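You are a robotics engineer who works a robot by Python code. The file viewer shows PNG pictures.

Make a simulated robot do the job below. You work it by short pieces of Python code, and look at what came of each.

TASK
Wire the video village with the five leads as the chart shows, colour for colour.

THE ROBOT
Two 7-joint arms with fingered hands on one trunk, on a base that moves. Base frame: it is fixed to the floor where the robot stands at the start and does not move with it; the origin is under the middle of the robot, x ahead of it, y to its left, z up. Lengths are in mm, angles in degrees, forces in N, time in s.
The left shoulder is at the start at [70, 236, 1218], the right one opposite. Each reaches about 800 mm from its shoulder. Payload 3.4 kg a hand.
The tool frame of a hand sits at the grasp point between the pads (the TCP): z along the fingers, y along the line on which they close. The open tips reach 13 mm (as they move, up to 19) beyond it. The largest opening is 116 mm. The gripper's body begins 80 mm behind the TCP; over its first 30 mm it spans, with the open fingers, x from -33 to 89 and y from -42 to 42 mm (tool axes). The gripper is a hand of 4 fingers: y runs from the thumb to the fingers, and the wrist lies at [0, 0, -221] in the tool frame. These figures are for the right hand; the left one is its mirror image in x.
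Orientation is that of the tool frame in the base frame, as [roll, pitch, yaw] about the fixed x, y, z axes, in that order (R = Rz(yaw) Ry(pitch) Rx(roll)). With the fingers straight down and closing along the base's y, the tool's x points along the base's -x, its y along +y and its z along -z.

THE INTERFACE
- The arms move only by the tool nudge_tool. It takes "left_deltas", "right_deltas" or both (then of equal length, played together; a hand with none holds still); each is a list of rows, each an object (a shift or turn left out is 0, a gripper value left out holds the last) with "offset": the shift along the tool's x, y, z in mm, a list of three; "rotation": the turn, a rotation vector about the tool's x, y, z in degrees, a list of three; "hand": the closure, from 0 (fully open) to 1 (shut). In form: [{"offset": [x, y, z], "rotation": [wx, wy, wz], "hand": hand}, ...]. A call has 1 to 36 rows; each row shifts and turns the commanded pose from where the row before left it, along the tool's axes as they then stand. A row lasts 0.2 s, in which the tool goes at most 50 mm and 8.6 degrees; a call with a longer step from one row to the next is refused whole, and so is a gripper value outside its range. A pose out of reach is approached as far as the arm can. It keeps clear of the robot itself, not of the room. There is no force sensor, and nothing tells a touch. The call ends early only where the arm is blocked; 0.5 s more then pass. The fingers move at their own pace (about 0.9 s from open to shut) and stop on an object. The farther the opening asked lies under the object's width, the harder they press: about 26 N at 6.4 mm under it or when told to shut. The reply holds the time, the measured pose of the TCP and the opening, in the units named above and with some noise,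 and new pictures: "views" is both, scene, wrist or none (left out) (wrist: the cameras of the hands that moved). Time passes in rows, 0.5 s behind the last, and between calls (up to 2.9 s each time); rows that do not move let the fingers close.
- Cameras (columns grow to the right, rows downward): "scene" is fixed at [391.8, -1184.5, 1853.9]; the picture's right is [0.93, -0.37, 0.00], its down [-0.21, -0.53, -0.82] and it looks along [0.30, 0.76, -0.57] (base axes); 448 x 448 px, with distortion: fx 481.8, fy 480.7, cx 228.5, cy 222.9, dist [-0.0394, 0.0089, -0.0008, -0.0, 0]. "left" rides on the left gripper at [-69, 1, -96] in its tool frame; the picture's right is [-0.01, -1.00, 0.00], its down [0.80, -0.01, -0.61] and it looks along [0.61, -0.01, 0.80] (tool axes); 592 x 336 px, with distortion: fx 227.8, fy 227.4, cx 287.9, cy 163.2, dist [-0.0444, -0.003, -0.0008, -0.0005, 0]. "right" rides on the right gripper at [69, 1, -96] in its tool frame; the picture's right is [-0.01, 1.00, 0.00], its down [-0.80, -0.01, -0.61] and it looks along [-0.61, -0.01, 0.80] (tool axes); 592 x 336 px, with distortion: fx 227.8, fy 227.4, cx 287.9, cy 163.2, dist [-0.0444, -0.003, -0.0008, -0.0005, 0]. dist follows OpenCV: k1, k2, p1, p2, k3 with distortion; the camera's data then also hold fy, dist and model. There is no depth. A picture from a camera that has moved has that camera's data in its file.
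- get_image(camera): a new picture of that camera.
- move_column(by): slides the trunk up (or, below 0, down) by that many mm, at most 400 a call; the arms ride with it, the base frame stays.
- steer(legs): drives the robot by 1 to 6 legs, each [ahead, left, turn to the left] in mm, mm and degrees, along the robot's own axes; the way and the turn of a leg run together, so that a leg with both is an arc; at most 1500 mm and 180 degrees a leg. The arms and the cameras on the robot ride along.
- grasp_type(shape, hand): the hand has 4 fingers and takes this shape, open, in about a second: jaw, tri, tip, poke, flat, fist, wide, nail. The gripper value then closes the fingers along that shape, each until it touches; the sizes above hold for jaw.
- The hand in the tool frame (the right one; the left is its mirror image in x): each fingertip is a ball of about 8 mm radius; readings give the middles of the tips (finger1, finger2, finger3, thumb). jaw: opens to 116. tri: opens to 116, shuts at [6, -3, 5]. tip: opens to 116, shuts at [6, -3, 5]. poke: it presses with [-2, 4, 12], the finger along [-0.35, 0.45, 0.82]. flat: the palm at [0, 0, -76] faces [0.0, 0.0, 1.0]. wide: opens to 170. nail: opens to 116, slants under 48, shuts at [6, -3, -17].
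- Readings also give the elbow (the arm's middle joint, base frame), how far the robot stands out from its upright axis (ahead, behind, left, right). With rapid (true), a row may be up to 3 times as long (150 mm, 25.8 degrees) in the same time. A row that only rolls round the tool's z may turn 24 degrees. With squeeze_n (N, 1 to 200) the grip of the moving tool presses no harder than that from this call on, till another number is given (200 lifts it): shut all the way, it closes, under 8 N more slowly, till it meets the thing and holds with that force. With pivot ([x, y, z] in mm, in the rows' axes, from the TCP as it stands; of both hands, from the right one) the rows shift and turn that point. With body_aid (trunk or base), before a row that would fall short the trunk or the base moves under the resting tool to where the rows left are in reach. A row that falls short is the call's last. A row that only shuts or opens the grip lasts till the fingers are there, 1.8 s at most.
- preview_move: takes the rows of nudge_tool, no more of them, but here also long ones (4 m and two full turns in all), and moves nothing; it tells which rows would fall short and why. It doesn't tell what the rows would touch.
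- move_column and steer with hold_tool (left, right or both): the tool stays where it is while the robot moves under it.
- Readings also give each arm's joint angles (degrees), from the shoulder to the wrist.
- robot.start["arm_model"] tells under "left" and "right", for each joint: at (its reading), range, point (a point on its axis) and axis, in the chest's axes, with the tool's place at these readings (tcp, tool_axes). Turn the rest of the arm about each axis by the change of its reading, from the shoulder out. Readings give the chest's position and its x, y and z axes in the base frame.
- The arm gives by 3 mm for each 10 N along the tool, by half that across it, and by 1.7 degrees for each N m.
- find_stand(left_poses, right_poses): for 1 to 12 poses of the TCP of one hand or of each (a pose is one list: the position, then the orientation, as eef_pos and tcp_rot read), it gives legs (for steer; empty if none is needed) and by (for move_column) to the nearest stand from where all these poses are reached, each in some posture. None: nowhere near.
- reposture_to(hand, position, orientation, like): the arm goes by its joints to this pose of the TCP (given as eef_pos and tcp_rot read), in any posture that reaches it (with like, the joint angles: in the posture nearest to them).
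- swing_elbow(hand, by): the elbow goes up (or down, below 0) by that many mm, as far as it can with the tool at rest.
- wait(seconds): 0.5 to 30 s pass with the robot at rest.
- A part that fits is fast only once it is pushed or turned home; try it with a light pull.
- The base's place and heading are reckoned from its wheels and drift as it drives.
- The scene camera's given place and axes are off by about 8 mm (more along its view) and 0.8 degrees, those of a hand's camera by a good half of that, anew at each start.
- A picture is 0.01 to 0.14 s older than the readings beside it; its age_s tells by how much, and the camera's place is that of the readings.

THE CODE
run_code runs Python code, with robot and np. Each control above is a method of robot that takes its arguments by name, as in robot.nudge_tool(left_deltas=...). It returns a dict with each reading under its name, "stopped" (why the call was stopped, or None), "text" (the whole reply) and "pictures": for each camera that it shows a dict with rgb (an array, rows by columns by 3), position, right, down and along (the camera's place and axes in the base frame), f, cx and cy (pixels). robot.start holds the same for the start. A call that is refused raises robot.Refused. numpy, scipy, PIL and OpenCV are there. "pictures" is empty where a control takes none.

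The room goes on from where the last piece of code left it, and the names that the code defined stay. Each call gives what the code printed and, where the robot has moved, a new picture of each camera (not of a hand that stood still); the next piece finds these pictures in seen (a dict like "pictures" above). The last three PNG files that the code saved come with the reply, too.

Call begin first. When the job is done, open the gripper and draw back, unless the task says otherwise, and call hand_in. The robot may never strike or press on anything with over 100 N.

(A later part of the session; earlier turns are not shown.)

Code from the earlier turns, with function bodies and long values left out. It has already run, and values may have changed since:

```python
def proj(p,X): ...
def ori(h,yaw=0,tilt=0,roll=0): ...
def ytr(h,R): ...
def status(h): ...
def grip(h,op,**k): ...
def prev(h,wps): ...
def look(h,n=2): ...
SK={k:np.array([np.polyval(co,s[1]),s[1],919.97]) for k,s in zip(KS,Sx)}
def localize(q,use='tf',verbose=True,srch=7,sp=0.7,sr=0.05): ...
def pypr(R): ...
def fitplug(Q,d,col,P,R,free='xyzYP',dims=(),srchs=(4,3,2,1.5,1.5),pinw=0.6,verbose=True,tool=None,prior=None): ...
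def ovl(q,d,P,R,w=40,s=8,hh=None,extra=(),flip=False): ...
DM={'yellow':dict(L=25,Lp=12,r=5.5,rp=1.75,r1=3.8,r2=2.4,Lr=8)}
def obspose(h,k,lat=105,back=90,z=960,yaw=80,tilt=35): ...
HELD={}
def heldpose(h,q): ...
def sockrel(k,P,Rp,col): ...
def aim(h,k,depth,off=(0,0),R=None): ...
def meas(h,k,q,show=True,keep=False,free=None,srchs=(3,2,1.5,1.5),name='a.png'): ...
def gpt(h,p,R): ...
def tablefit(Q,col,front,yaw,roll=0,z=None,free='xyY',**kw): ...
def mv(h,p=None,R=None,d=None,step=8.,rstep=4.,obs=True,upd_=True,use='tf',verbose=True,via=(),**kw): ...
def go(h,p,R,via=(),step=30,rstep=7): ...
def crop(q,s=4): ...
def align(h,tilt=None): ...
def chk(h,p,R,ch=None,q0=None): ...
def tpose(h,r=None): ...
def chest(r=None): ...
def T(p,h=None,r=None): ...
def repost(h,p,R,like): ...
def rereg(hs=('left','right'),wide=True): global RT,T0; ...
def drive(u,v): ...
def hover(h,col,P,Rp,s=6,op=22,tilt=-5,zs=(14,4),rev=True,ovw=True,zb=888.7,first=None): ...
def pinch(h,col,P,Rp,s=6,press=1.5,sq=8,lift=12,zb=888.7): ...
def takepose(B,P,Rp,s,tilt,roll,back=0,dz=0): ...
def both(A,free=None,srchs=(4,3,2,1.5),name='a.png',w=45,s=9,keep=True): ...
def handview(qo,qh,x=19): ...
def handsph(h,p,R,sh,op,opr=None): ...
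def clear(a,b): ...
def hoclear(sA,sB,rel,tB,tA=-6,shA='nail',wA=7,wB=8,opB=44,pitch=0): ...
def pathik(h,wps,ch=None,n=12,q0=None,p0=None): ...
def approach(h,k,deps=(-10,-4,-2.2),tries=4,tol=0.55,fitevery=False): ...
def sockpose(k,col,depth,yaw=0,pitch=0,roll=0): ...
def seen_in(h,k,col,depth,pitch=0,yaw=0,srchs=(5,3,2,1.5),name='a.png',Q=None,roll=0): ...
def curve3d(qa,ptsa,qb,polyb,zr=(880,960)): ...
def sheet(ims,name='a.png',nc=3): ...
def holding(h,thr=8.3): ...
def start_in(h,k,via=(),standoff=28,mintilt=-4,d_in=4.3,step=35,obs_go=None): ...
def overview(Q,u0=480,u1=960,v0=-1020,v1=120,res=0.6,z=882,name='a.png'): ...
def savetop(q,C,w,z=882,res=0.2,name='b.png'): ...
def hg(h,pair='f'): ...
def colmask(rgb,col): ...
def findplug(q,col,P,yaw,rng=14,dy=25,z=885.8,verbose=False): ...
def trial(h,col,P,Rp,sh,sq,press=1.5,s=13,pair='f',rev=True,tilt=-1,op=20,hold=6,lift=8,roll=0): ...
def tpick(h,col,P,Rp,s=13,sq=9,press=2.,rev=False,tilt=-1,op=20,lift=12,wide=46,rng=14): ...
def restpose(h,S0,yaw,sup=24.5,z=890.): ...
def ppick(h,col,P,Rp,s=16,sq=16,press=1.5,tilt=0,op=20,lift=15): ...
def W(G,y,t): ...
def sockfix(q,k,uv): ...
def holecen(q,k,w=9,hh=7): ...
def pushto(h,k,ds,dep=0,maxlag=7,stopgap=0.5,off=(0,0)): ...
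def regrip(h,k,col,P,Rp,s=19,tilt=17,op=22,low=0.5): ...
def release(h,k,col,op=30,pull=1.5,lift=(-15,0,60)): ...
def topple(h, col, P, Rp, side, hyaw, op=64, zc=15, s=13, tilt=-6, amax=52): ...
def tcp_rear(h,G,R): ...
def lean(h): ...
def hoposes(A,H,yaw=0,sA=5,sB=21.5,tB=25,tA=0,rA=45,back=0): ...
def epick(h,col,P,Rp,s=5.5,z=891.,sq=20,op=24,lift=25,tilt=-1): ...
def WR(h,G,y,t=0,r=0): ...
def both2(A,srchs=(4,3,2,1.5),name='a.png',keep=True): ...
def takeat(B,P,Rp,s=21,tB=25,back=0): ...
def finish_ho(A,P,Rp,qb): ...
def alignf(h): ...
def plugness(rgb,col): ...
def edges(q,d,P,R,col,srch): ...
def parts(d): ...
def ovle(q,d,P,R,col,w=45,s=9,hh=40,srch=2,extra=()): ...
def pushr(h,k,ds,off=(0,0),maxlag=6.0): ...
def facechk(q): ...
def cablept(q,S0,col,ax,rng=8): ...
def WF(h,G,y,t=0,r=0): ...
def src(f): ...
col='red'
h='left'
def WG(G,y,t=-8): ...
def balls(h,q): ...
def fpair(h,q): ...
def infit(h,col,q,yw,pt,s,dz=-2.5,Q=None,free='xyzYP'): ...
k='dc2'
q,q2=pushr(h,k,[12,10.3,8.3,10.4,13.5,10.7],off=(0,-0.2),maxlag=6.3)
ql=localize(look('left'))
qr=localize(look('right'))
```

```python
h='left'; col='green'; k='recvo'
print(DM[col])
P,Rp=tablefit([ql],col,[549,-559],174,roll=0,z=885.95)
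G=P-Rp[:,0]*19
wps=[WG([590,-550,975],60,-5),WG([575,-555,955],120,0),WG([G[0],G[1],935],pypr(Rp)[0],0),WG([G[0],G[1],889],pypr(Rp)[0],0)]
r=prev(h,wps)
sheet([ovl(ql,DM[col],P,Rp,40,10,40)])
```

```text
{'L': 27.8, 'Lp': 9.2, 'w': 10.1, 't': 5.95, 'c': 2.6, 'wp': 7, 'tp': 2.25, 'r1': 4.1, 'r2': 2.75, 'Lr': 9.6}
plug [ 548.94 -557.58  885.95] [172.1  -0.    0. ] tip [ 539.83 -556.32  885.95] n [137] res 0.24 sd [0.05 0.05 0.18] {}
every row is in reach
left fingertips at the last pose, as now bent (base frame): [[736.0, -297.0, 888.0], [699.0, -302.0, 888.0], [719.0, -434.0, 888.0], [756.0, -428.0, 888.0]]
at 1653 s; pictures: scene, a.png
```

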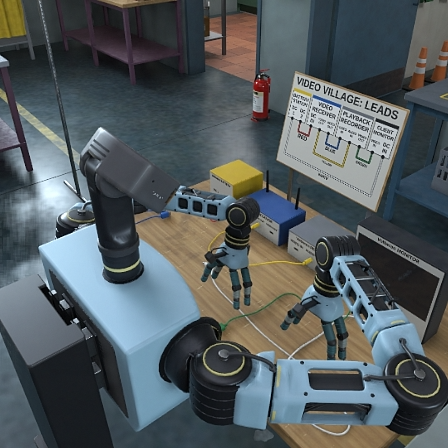

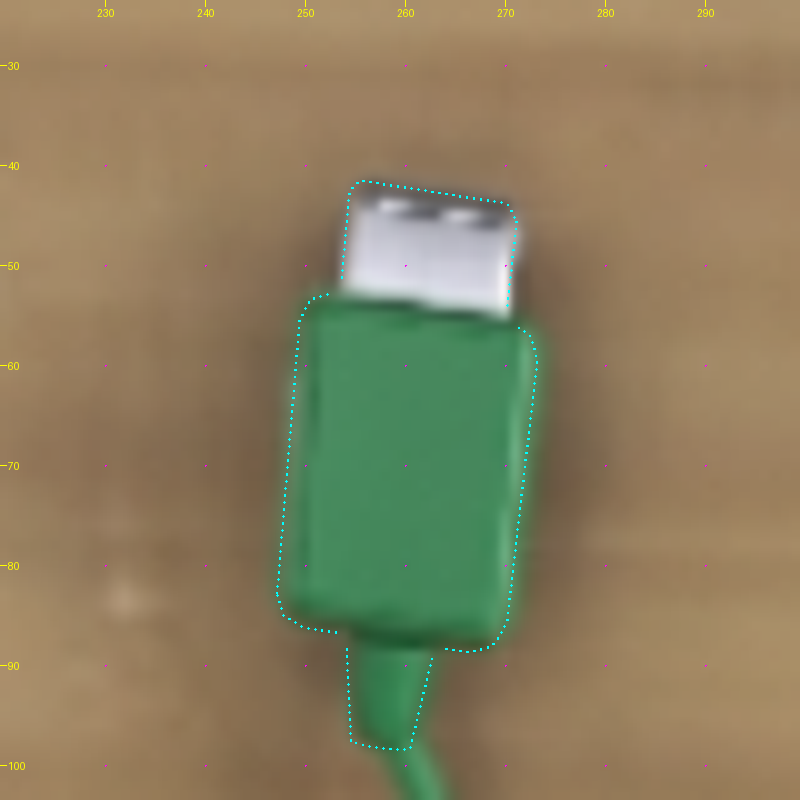

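```python
grip(h,45)
go(h,*wps[2],via=wps[:2])
q=mv(h,*WG([G[0],G[1],915],pypr(Rp)[0],-2),step=6)
P,Rp=fitplug([q],DM[col],col,P,Rp,free='xyY')[:2]; yw=pypr(Rp)[0]
G=P-Rp[:,0]*18
grip(h,31)
q=mv(h,*WG([G[0],G[1],894],yw,-2),step=4); print(gpt(h,q['tp'],q['tR']),G)
q=mv(h,*WG([G[0],G[1],888.6],yw,-2),step=2,upd_=False); print(gpt(h,q['tp'],q['tR']),q['tips'])
grip(h,0,squeeze_n=12); q=localize(look(h),verbose=False); print(hg(h),hg(h,'r'),q['tips'],fpair(h,q))
q=mv(h,d=[0,0,12],step=3); print(hg(h),hg(h,'r'),q['tips'])
P1,R1=infit(h,col,q,yw,0,18,-4.5)
sheet([ovl(q,DM[col],P1,R1,60,7,60)])
```

```text
left p [ 586.1 -563.3  940.2] ytr [172.1  -0.1  -0.3] open 44.2 q [63.5, 42.5, -79.9, 121.8, 68.9, -93.3, 159.0] elb [ 494. -272. 1155.] chest [ 223. -674. 1249.] t 1660.7
left at [ 586.44 -562.42  918.34] [172.2  -1.7   0.2] err [ 0.01  0.34 -1.62] [20, 0] open 44.2
plug [ 548.77 -557.63  885.95] [174.2  -0.    0. ] tip [ 539.62 -556.7   885.95] n [150] res 0.49 sd [0.05 0.05 0.16] {}
left at [ 585.54 -563.11  899.33] [173.7  -2.2  -0.2] err [ 0.13 -1.74  0.37] [20, 0] open 30.2
[ 566.83 -561.04  894.32] [ 566.68 -559.46  885.95]
left at [ 584.66 -562.12  894.5 ] [174.2  -2.2   0.4] err [-0.75 -0.74  0.94] [22, 0] open 30.2
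[ 565.93 -560.25  889.49] [[-19.4  23.5   4.7]
 [ 17.9  23.    5. ]
 [ 19.8 -23.9   5.2]
 [-19.5 -23.2   4.3]]
15.850000000000001 6.65 [[-19.1   8.3   6. ]
 [ 19.   15.8   3.4]
 [ 19.9 -15.9   4.8]
 [-19.3  -5.    6.4]] [ 566.45 -559.75  889.92]
left at [ 585.28 -560.33  905.86] [174.2  -2.2   0.4] err [-0.14  1.05  0.3 ] [27, 0] open 0.0
15.850000000000001 6.5 [[-19.1   8.3   6. ]
 [ 19.   15.8   3.4]
 [ 19.9 -15.9   4.8]
 [-17.7  -4.7   5.4]]
plug [ 548.77 -556.53  896.52] [171.8  -2.    0. ] tip [ 539.67 -555.21  896.2 ] n [132] res 0.25 sd [0.21 0.05 0.23 0.15 0.36] {}
s 17.57 axis-pads [ 0.05 -0.57 -3.88] 15.850000000000001
at 1669 s; pictures: scene, left, a.png
```

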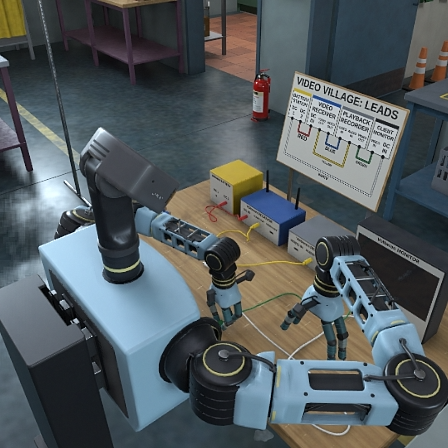

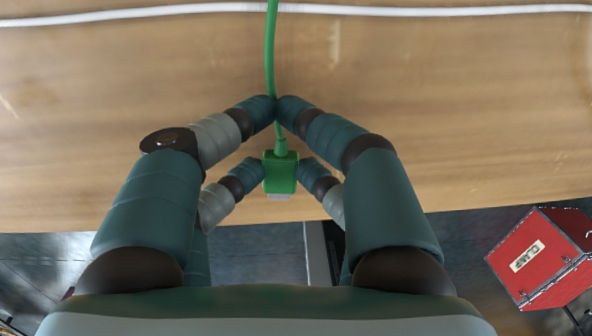

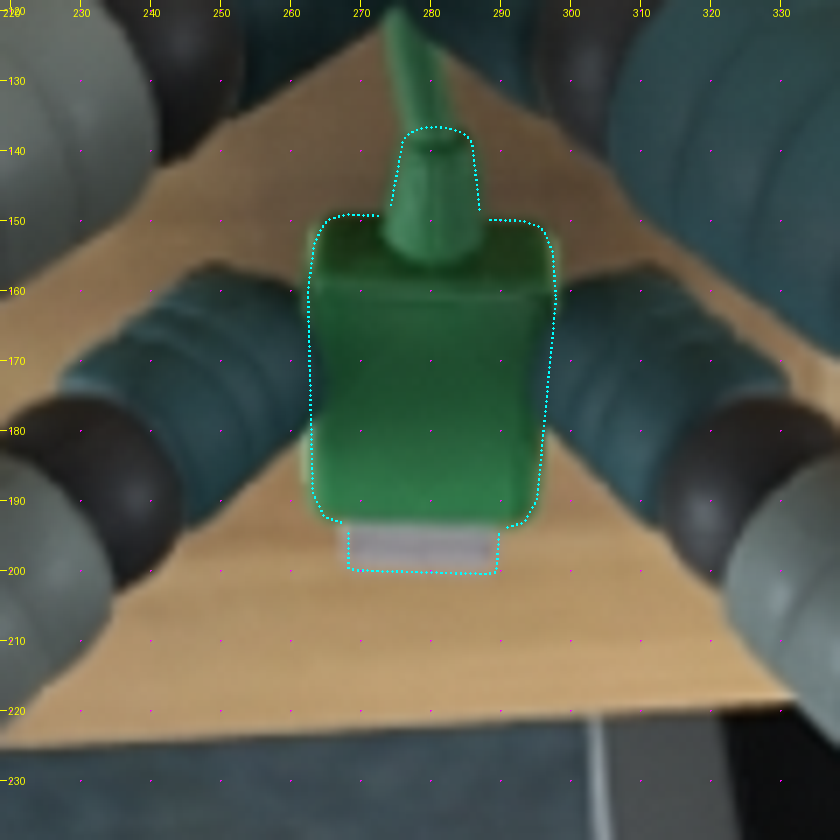

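```python
for Gx,y in [([575,-520,905],140),([605,-490,908],100),([650,-485,912],55),([700,-520,918],10)]:
    q=mv(h,*WG(Gx,y,0),step=8,rstep=5); print(hg(h),hg(h,'r'))
    if hg(h)<14: break
Ph,Rh=heldpose(h,q)
sheet([ovl(q,DM[col],Ph,Rh,60,7,60)])
```

```text
left at [ 589.73 -532.84  908.65] [140.2   0.   -0.1] err [ 0.17 -0.63 -0.65] [23, 0] open 0.0
15.850000000000001 6.65
left at [ 608.36 -508.68  911.43] [99.9  0.1  0.4] err [ 0.06  0.04 -0.87] [22, 0] open 0.0
15.3 6.65
left at [ 639.32 -500.58  916.57] [55.3  0.  -0.1] err [ 0.22 -0.02  0.27] [57, 2] open 0.0
15.3 6.65
left at [ 680.14 -524.18  922.76] [ 9.8  0.2 -0.1] err [-1.15 -0.88  0.46] [50, 1] open 0.0
15.3 6.65
at 1678 s; pictures: scene, left, a.png
```

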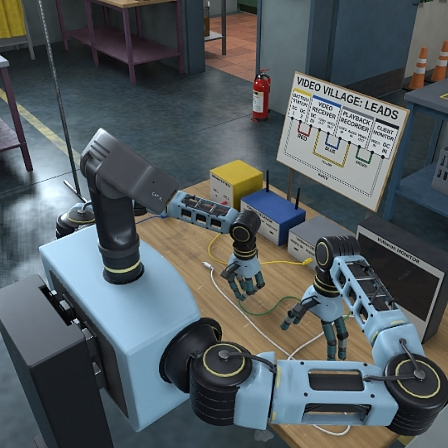

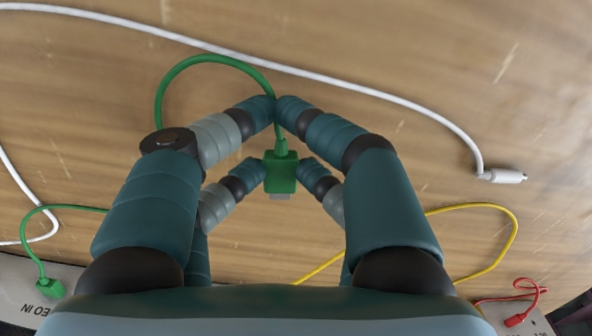

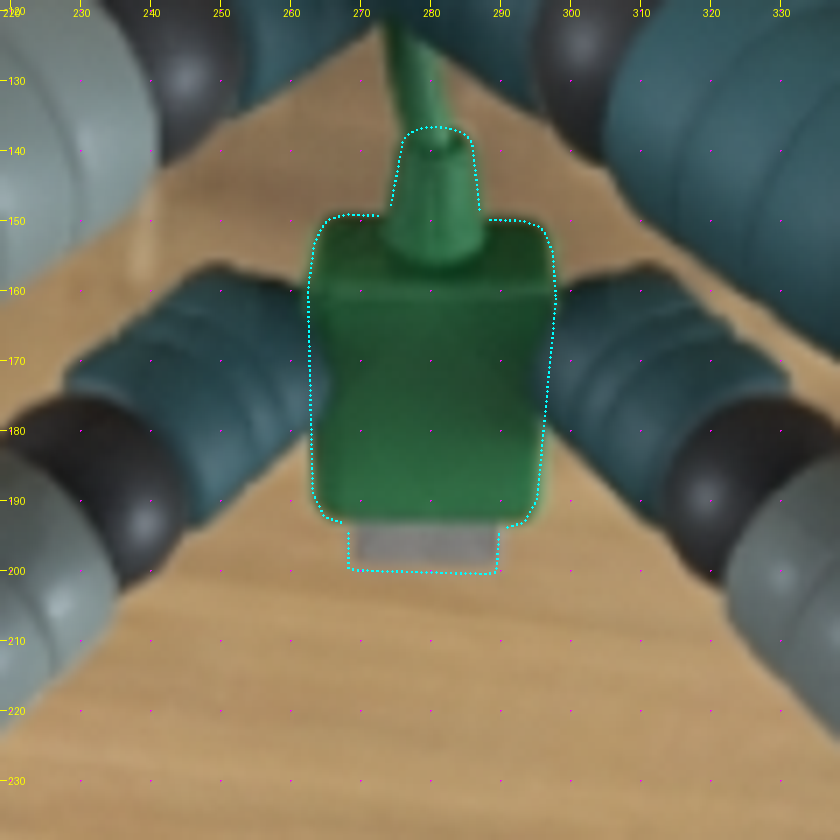

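```python
q=mv(h,*WG([700,-530,908],5,0),step=6)
drive(335,-670)
q=localize(look(h)); print(hg(h),hg(h,'r'))
if hg(h)>14:
    q=mv(h,*WG([850,-608,925],1,0),step=7); print(hg(h),hg(h,'r'))
    po,Ro=obspose('right',k,lat=130,z=965); print(po)
    go('right',po,Ro,via=[([780,-790,1010],ori('right',55,20))])
    q=localize(look(h))
    res=meas(h,k,q,keep=True,free='xyzYPR')
```

```text
left at [ 681.06 -530.83  913.31] [ 5. -0.  0.] err [-0.01  0.83  1.01] [53, 0] open 0.0
 reg left [-3.4   0.17 -0.61 -0.02 -0.08 -0.03] [73, 16] 0.08
 reg right [-1.33  0.16  0.22 -0.    0.01  0.03] [137, 7] 0.07
 reg left [-1.09  0.06 -0.61 -0.03 -0.08 -0.03] [76, 16] 0.08
 reg right [ 0.91 -0.01  0.15  0.01 -0.01  0.03] [137, 7] 0.07
chest [ 339.2 -669.5 1247.8] yaw 0.2
loc left [-1.05  0.03 -0.58 -0.02 -0.07 -0.03] [74, 16] 0.08 tcp [ 798.33 -525.34  913.08] [ 5.01  0.02 -0.02]
15.3 6.65
left at [ 829.89 -607.2   929.63] [ 1.1  0.3 -0.3] err [-1.12  1.13  0.33] [57, 17] open 0.0
15.3 6.65
[ 838.67 -738.93  965.  ]
right p [ 839.7 -736.5  965. ] ytr [79.  35.1 -0.2] open 115.3 q [67.7, 45.9, -79.6, 98.5, 92.0, -55.7, -123.1] elb [  613. -1078.  1177.] chest [ 340. -670. 1249.] t 1688.9
loc left [ 0.21 -0.94  0.01 -0.08  0.03  0.04] [56, 16] 0.1 tcp [ 829.76 -607.7   929.44] [ 1.1  -0.12  0.05]
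 tip(depth,left,up) rigid [-55.19   2.26   1.49] [-0.2  0.1 -0.3]  fit [-55.3    2.27   1.28] [ 0.1 -0.2 -1.2] obs [40, 4]
at 1689 s; pictures: scene, right, left, a.png
```

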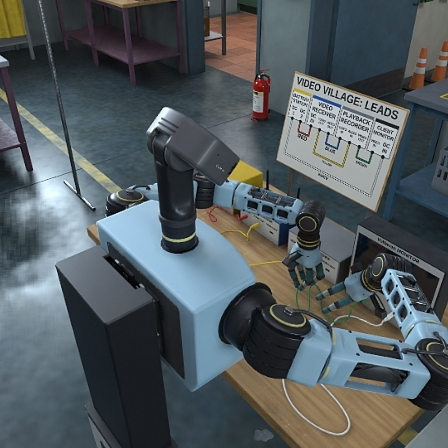

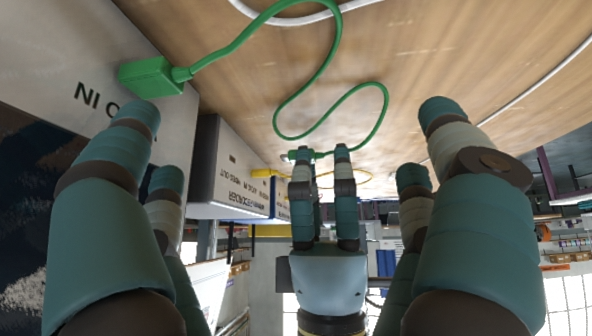

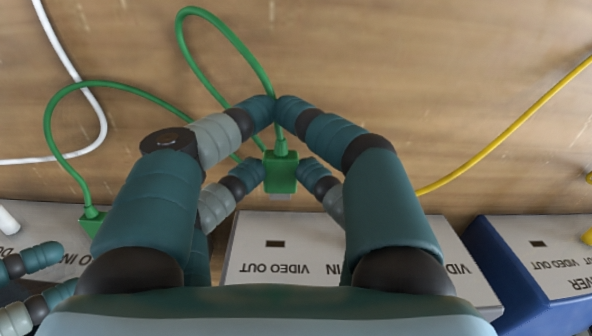

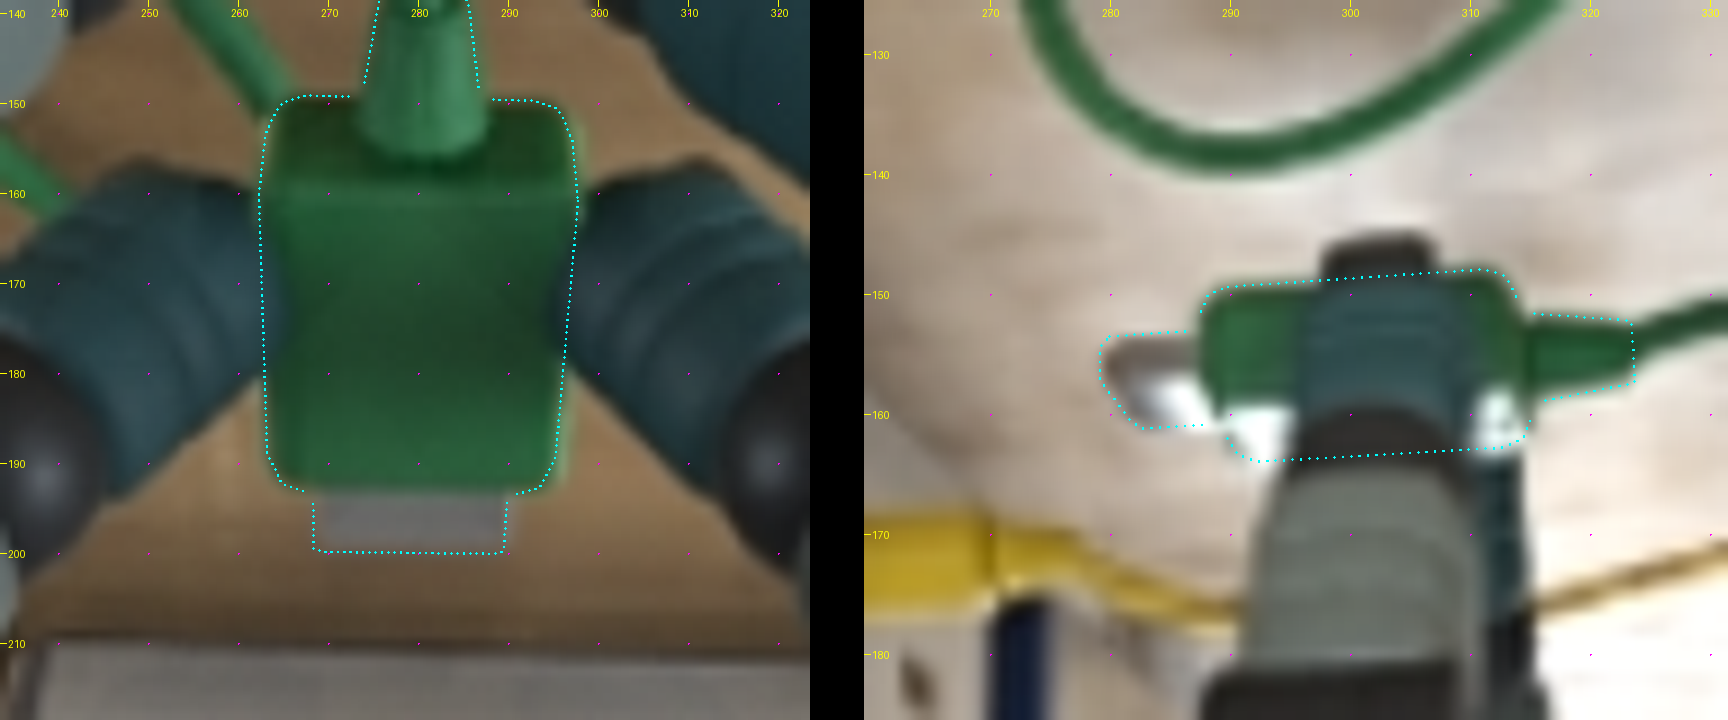

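```python
R_=alignf(h); print(ytr(h,R_))
q=mv(h,aim(h,k,-22,R=R_),R_,step=5,rstep=2)
print(holecen(q,k,w=14,hh=8), proj(q,SK[k]))
r_=approach(h,k,deps=(-8,-2.2))
q=localize(look(h),verbose=False)
res=meas(h,k,q,keep=False)
```

```text
[1.04 0.11 1.27]
left at [ 864.1  -611.75  927.7 ] [ 1.1 -0.1  1.6] err [ 1.12 -1.03 -0.28] [47, 19] open 0.0
[279.59 218.69] [279.64 218.71]
  tip [-9.09 -0.46 -1.01] open 0.0
  tip [-2.13 -0.83 -0.7 ] open 0.0
  tip [-1.07  0.   -0.37]
 tip(depth,left,up) rigid [-1.07 -0.01 -0.37] [ 0.1 -0.1  0.4]  fit [-1.24  0.58 -0.28] [ 1.5 -0.3  1.8] obs [37, 1]
at 1693 s; pictures: scene, left, a.png
```

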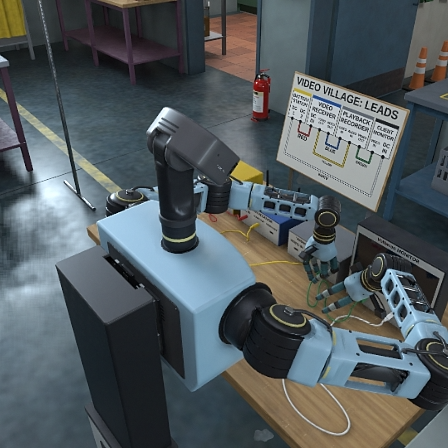

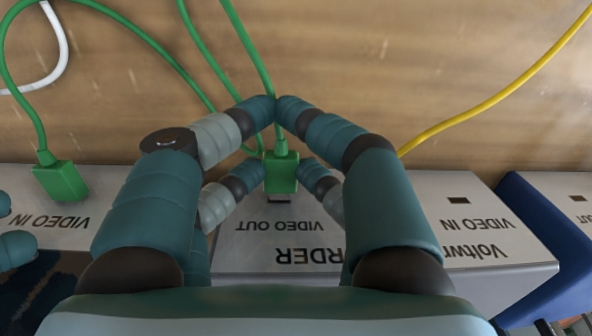

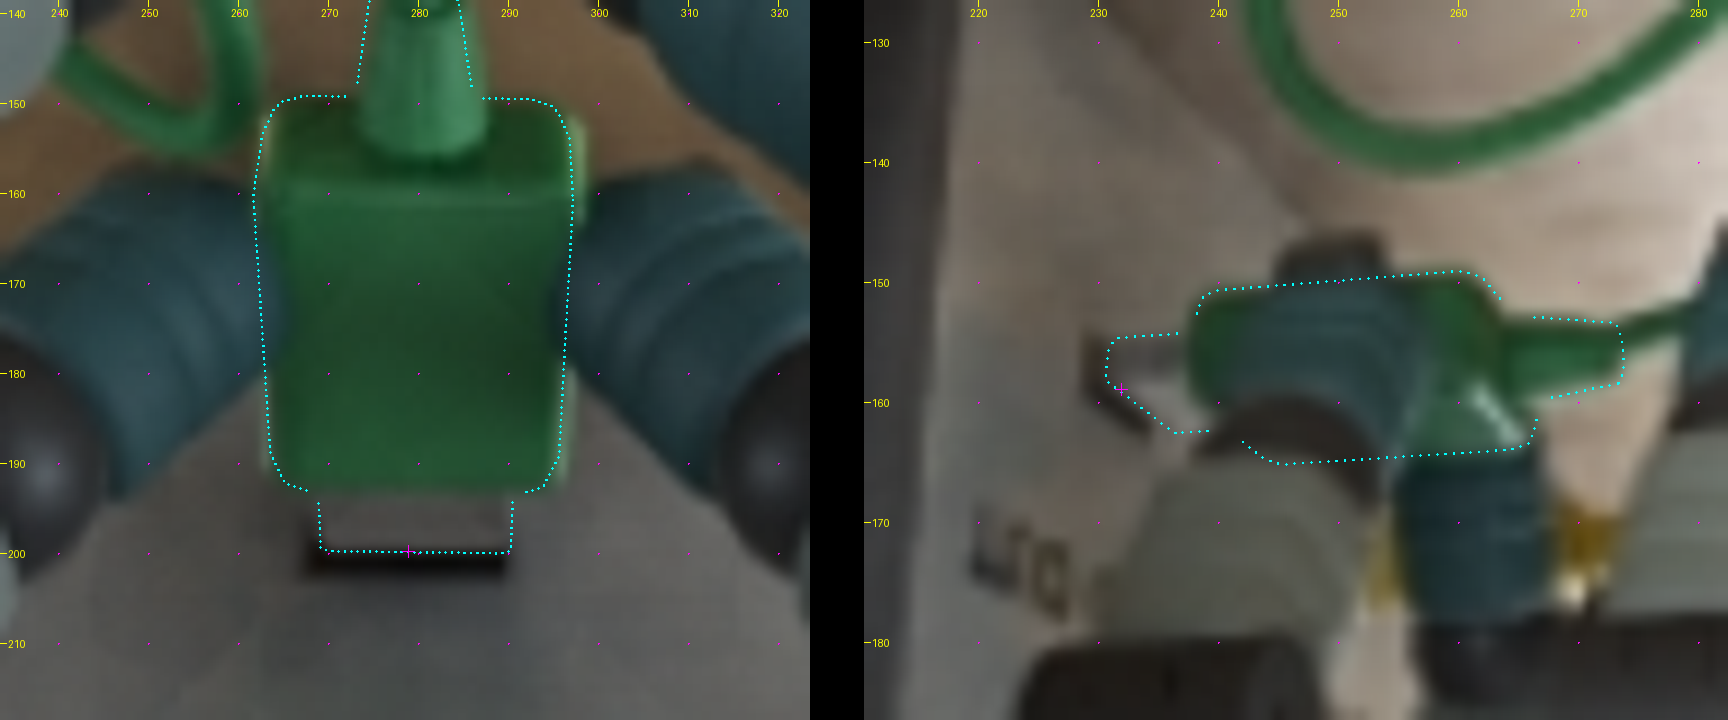

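```python
R_=ori(h,0.7,0,0.5)
off=(-0.4,0.2)
q=mv(h,aim(h,k,-1.5,off,R=R_),R_,step=1.5,rstep=1); print(sockrel(k,*heldpose(h,q),col))
q,q2=pushr(h,k,[1.5,3.5,5.5,7.5],off=off,maxlag=3.5)
```

```text
left at [ 883.73 -610.22  928.36] [0.6 0.  0.6] err [0.25 0.9  0.09] [47, 17] open 0.0
(array([-1.26,  0.44,  0.31]), array([-0.45, -0.07, -0.65]))
 cmd 1.5 rigid tip [ 0.96 -0.73  0.56] lag 0.54 [49, 16]
 cmd 3.5 rigid tip [ 1.67 -0.28  1.08] lag 1.83 [48, 16]
 cmd 5.5 rigid tip [ 3.58 -0.44  0.96] lag 1.92 [45, 16]
 cmd 7.5 rigid tip [ 4.87 -0.2   1.59] lag 2.63 [47, 16]
at 1696 s; pictures: scene, left, a.png
```

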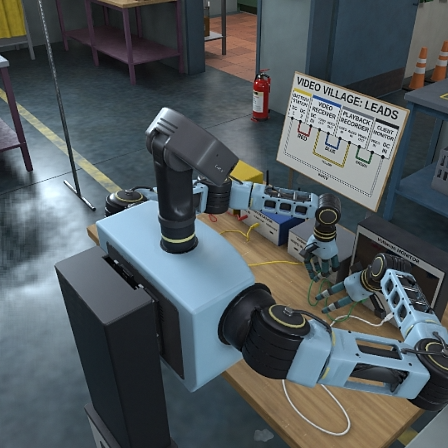

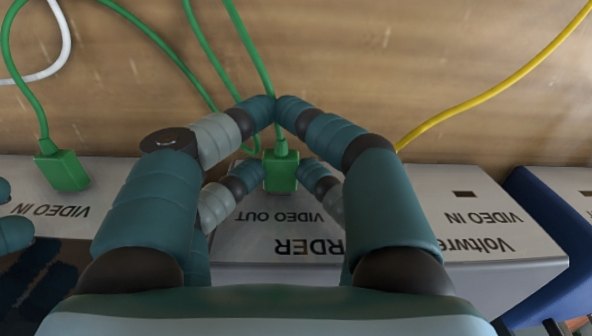

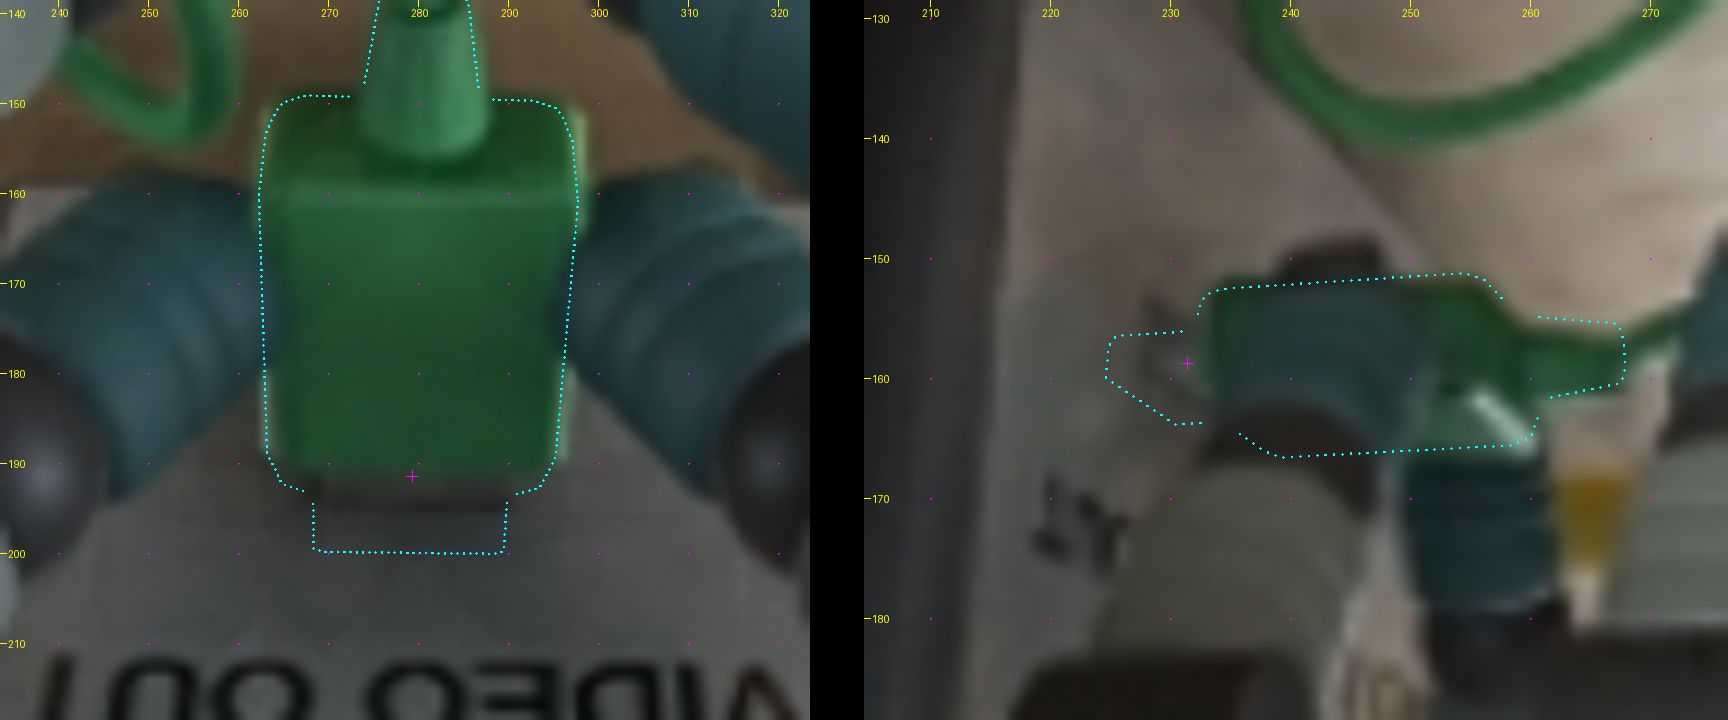

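```python
q=mv(h,aim(h,k,5.2,(-0.3,0.3)),step=1.5,upd_=False,verbose=False)
grip(h,31)
P,Rp,Q=seen_in(h,k,col,4.3,-2)
print(sockrel(k,P,Rp,col))
```

```text
in socket: depth 4.15 gap 5.03 ypr [-0.4 -3.5 -1.3] [[42, 14], [34, 3]]
  pads: s 17.26 axis rel. pads (y,z) [-0.59  4.13]
(array([ 4.15,  0.07, -0.3 ]), array([-0.36, -3.45, -1.31]))
at 1698 s; pictures: scene, left, a.png
```

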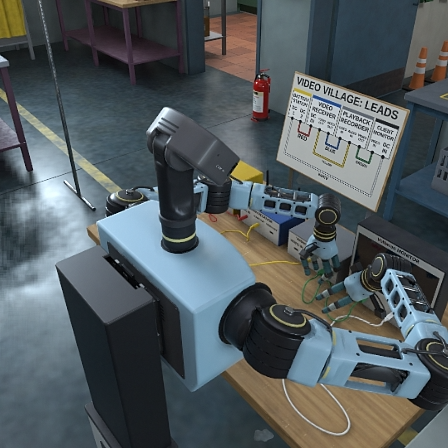

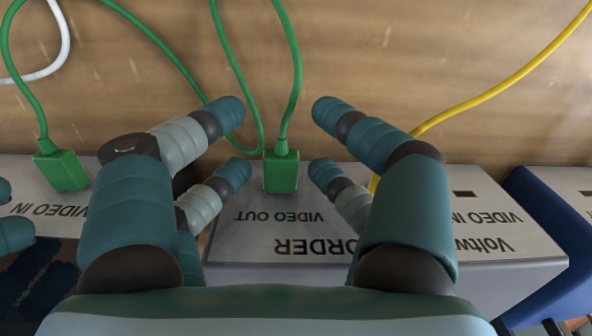

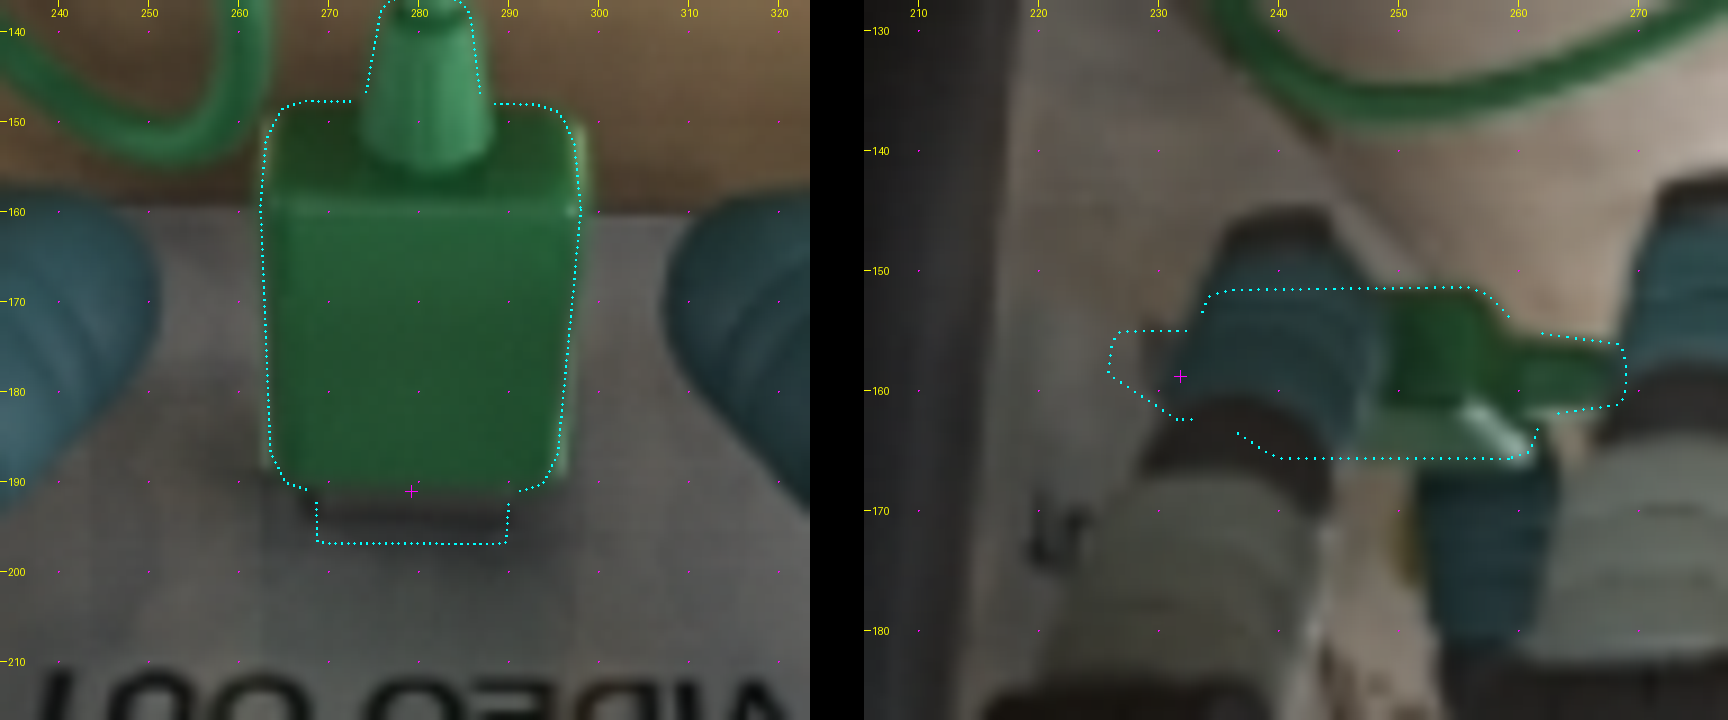

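```python
res=regrip(h,k,col,P,Rp,s=20,tilt=6,op=31,low=0.5)
q=localize(look(h),verbose=False); print(hg(h),hg(h,'r'),sockrel(k,*heldpose(h,q),col))
P,Rp,Q=seen_in(h,k,col,4.2,-3)
```

```text
left at [ 887.09 -609.93  924.39] [-1.4  3.5 -0.3] err [ 0.19 -0.49  0.36] [39, 15] open 31.2
 in socket: depth 3.84 gap 5.34 ypr [-0.  -3.5 -1.9] [[42, 18], [35, 2]]
  pads: s 19.7 axis rel. pads (y,z) [-0.45 -0.48]
[[-18.7, 3.6, 6.2], [18.6, 14.6, 3.7], [18.9, -15.7, 2.9], [-18.9, -5.3, 4.8]]
15.149999999999999 4.45 (array([ 3.84,  0.02, -0.29]), array([-0.01, -3.53, -1.85]))
 in socket: depth 3.98 gap 5.21 ypr [-0.3 -3.3 -2.7] [[42, 18], [35, 3]]
  pads: s 19.84 axis rel. pads (y,z) [-0.54 -0.37]
at 1701 s; pictures: scene, left, a.png
```

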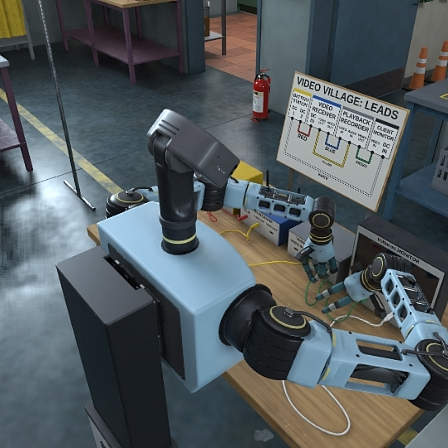

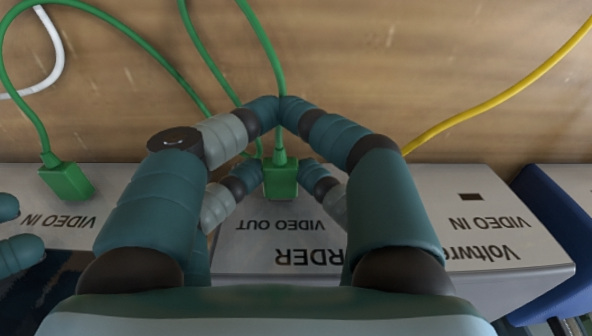

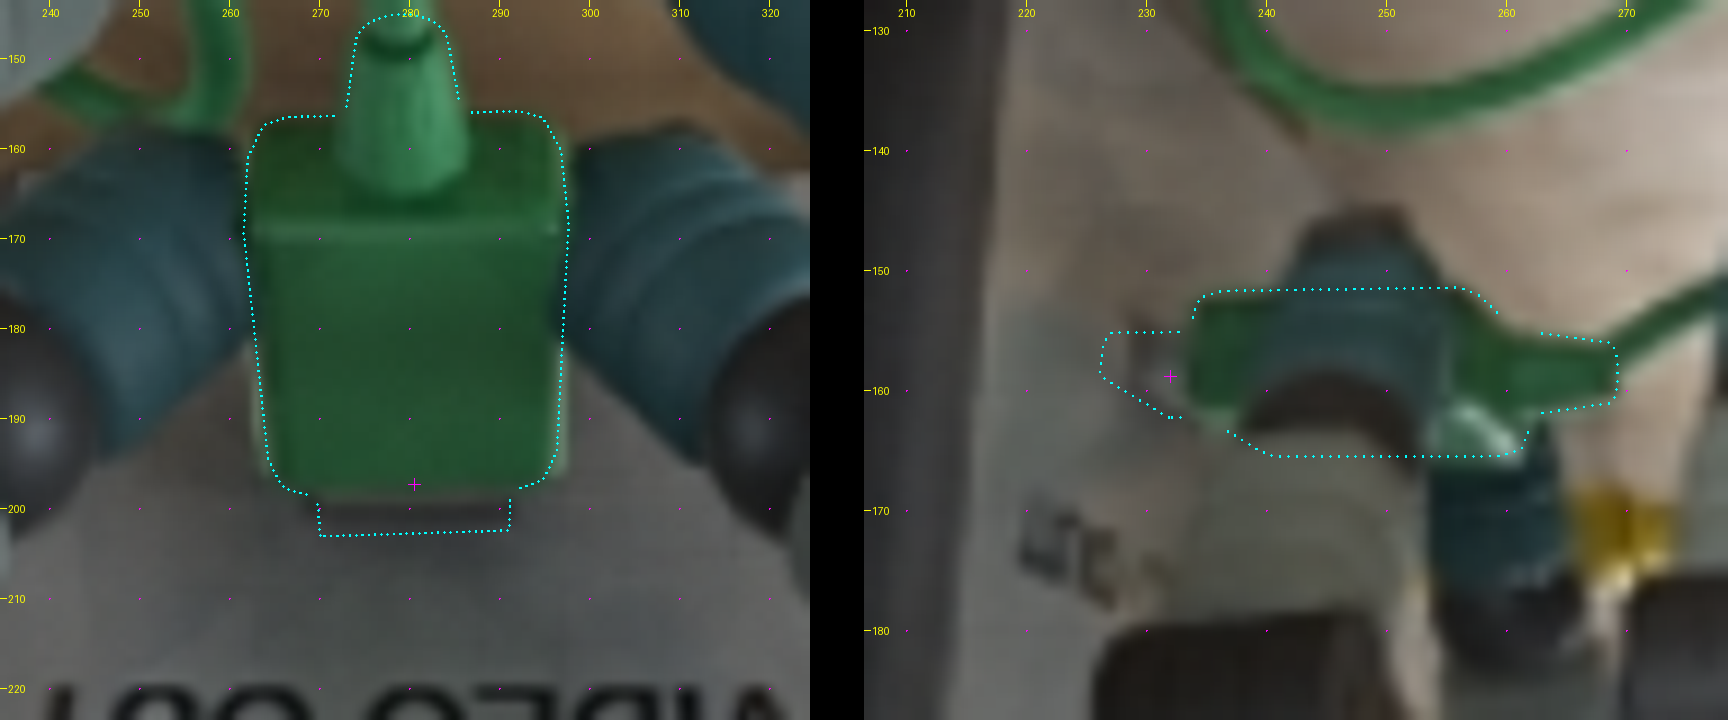

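```python
R_=ori(h,-1.2,6.3,0)
q=mv(h,aim(h,k,4.5,(0,0),R=R_),R_,step=1.0,rstep=1,upd_=False); print(sockrel(k,*heldpose(h,q),col))
q,q2=pushr(h,k,[6.5,8.5,10.5,12],off=(0,0),maxlag=6.8)
P,Rp,Q=seen_in(h,k,col,min(9.2,sockrel(k,*heldpose(h,q),col)[0][0]-0.4),0,Q=[q,q2],srchs=(3,2,1.5))
print(facechk(q)[:4])
```

```text
left at [ 886.83 -610.24  921.99] [-1.2  6.2  0.2] err [-0.51  0.12  0.01] [42, 18] open 0.2
(array([ 3.98,  0.09, -0.11]), array([ 0.22, -0.74, -1.41]))
 cmd 6.5 rigid tip [ 4.22  0.02 -0.15] lag 2.28 [42, 18]
 cmd 8.5 rigid tip [4.75 0.07 0.02] lag 3.75 [40, 18]
 cmd 10.5 rigid tip [ 6.35 -0.04 -0.27] lag 4.15 [42, 18]
 cmd 12 rigid tip [8.93 0.26 0.11] lag 3.07 [42, 18]
 in socket: depth 8.45 gap 0.75 ypr [-0.6 -1.7 -0.4] [[42, 18], [36, 4]]
  pads: s 19.22 axis rel. pads (y,z) [-0.38 -0.47]
[[-476.51   -0.06   -0.18]
 [-747.66   -0.14   -0.07]
 [-756.46   -0.12   -0.04]
 [-486.91    0.02   -0.13]]
at 1705 s; pictures: scene, left, a.png
```

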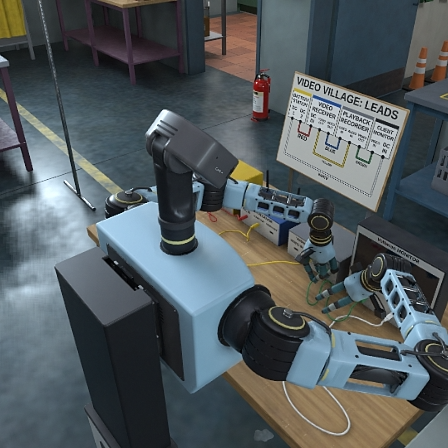

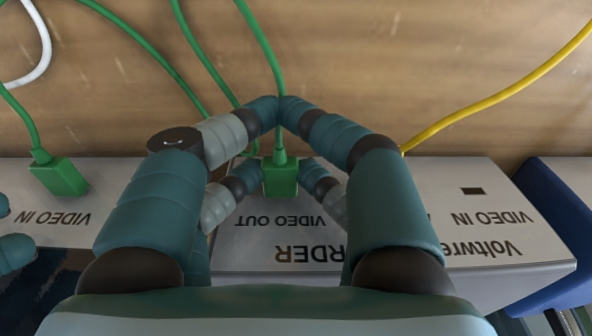

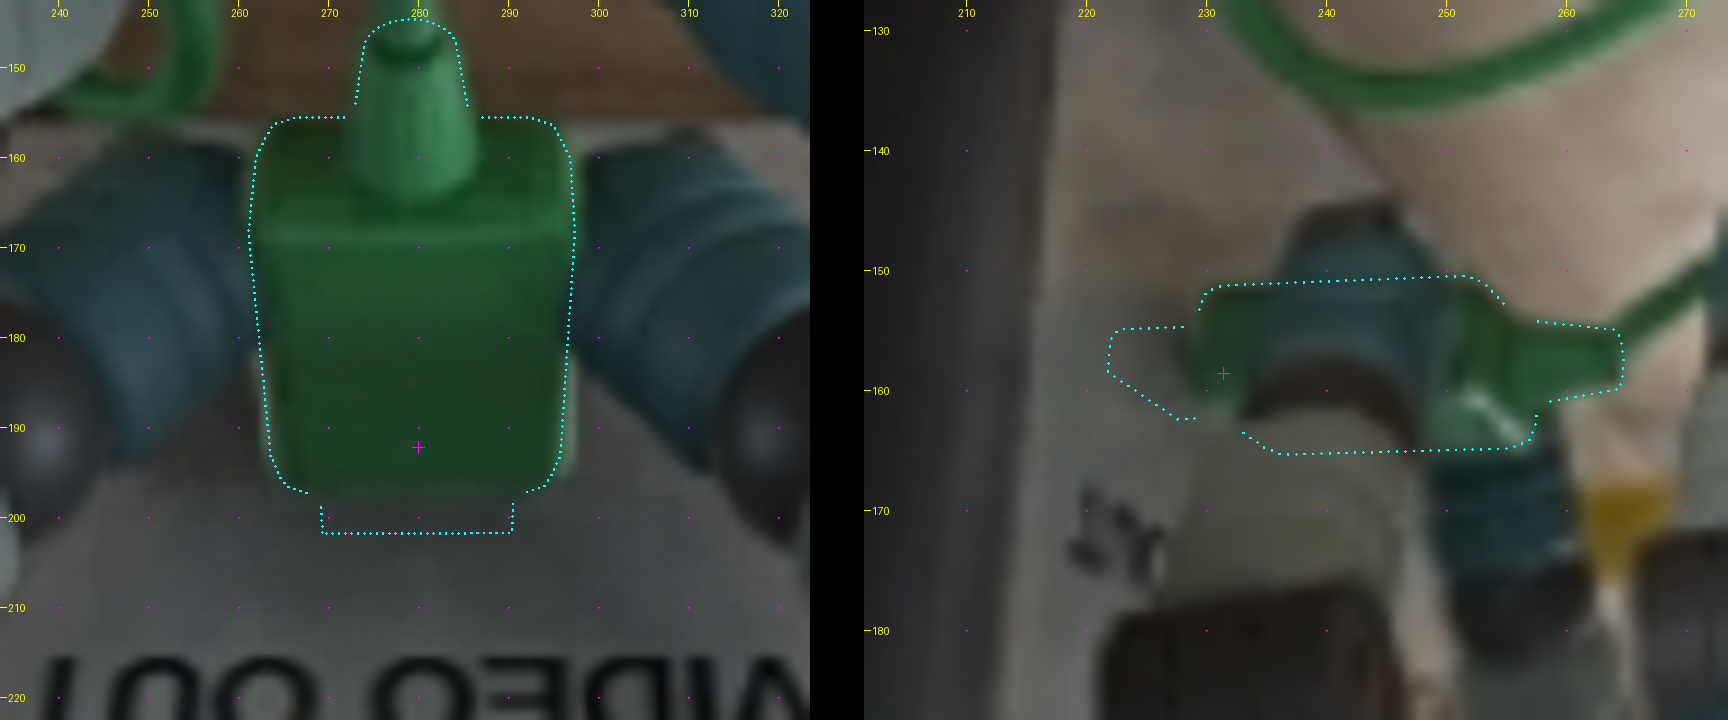

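```python
q,q2=pushr(h,k,[13.3,14.5,15.5],off=(0,-0.2),maxlag=6.0)
P,Rp,Q=seen_in(h,k,col,9.0,0,Q=[q,q2],srchs=(3,2,1.5))
print(facechk(q)[:4])
```

```text
cmd 13.3 rigid tip [9.05 0.12 0.26] lag 4.25 [41, 18]
 cmd 14.5 rigid tip [10.09  0.18 -0.16] lag 4.41 [41, 18]
 cmd 15.5 rigid tip [10.33  0.25 -0.1 ] lag 5.17 [40, 18]
 in socket: depth 9.59 gap -0.39 ypr [-0.9 -1.2 -1.3] [[40, 18], [34, 3]]
  pads: s 18.96 axis rel. pads (y,z) [-0.42 -0.46]
[[-476.51   -0.07   -0.17]
 [-747.66   -0.1    -0.08]
 [-756.46   -0.08   -0.03]
 [-486.91   -0.     -0.14]]
at 1707 s; pictures: scene, a.png
```

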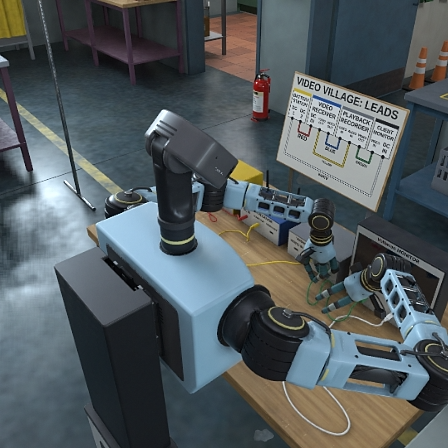

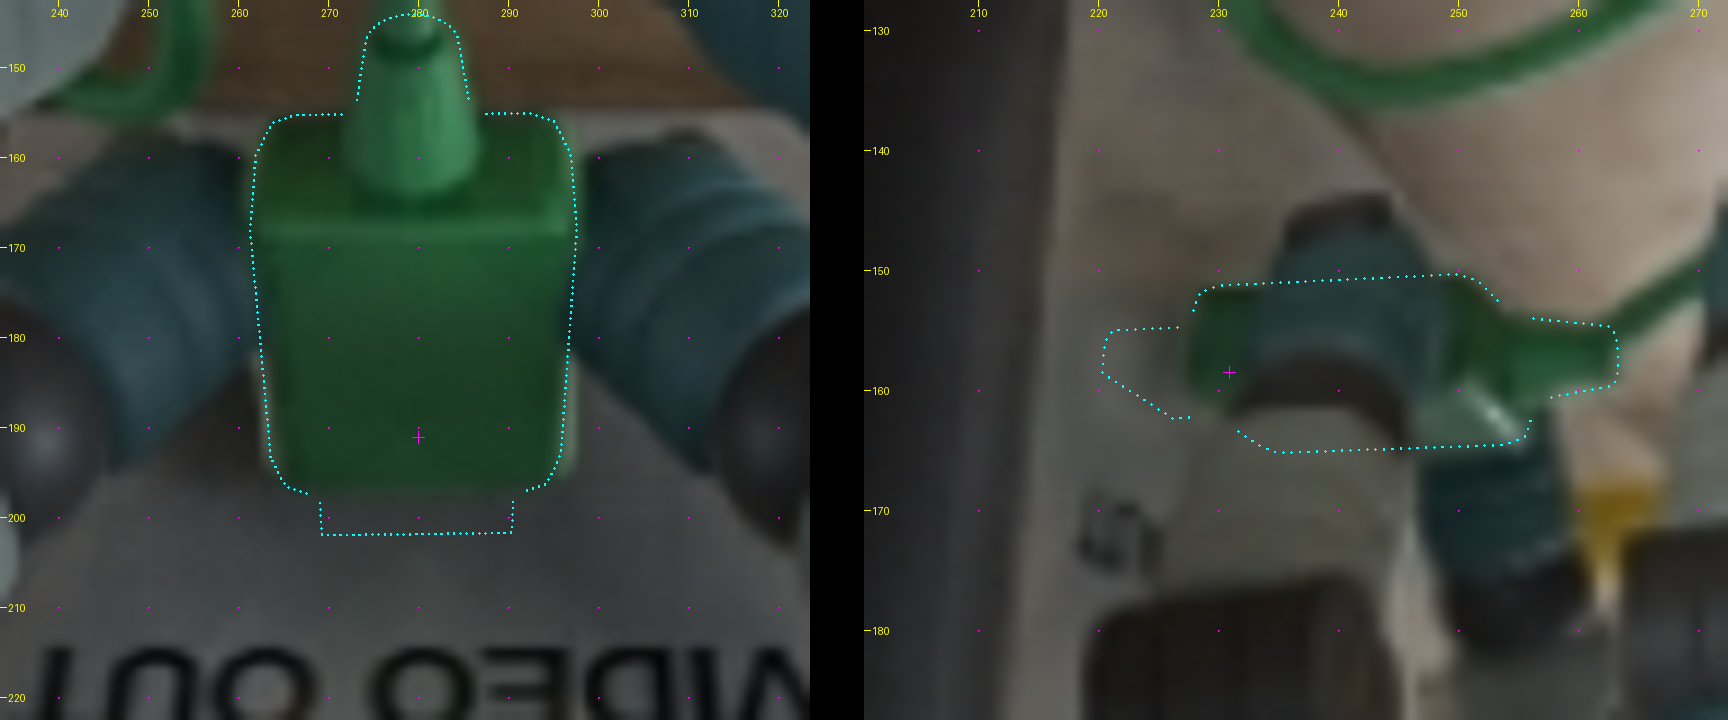

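```python
q,q2=pushr(h,k,[11,9.6,7.7,9.6,13,10],off=(0,-0.2),maxlag=6.0)
grip(h,38)
mv(h,d=[-20,0,50],verbose=False)
P,Rp,Q=seen_in(h,k,col,9.1)
HELD.pop(h,None); status(h)
```

```text
cmd 11 rigid tip [9.75 0.27 0.11] lag 1.25 [41, 18]
 cmd 9.6 rigid tip [9.57 0.32 0.05] lag 0.03 [41, 18]
 cmd 7.7 rigid tip [9.17 0.28 0.26] lag -1.47 [42, 18]
 cmd 9.6 rigid tip [9.34 0.34 0.35] lag 0.26 [41, 18]
 cmd 13 rigid tip [9.9  0.22 0.1 ] lag 3.1 [41, 18]
 cmd 10 rigid tip [9.65 0.24 0.15] lag 0.35 [40, 18]
 in socket: depth 9.5 gap -0.31 ypr [-1.6 -1.   0.8] [[65, 17], [34, 3]]
  pads: s 40.64 axis rel. pads (y,z) [-1.62 48.09]
left p [ 872.6 -609.6  972.3] ytr [-1.2  6.3  0.2] open 37.6 q [80.8, 20.7, -88.1, 80.4, 76.2, -84.0, -31.2] elb [ 674. -357. 1213.] chest [ 339. -670. 1254.] t 1714.1
at 1714 s; pictures: scene, left, a.png
```

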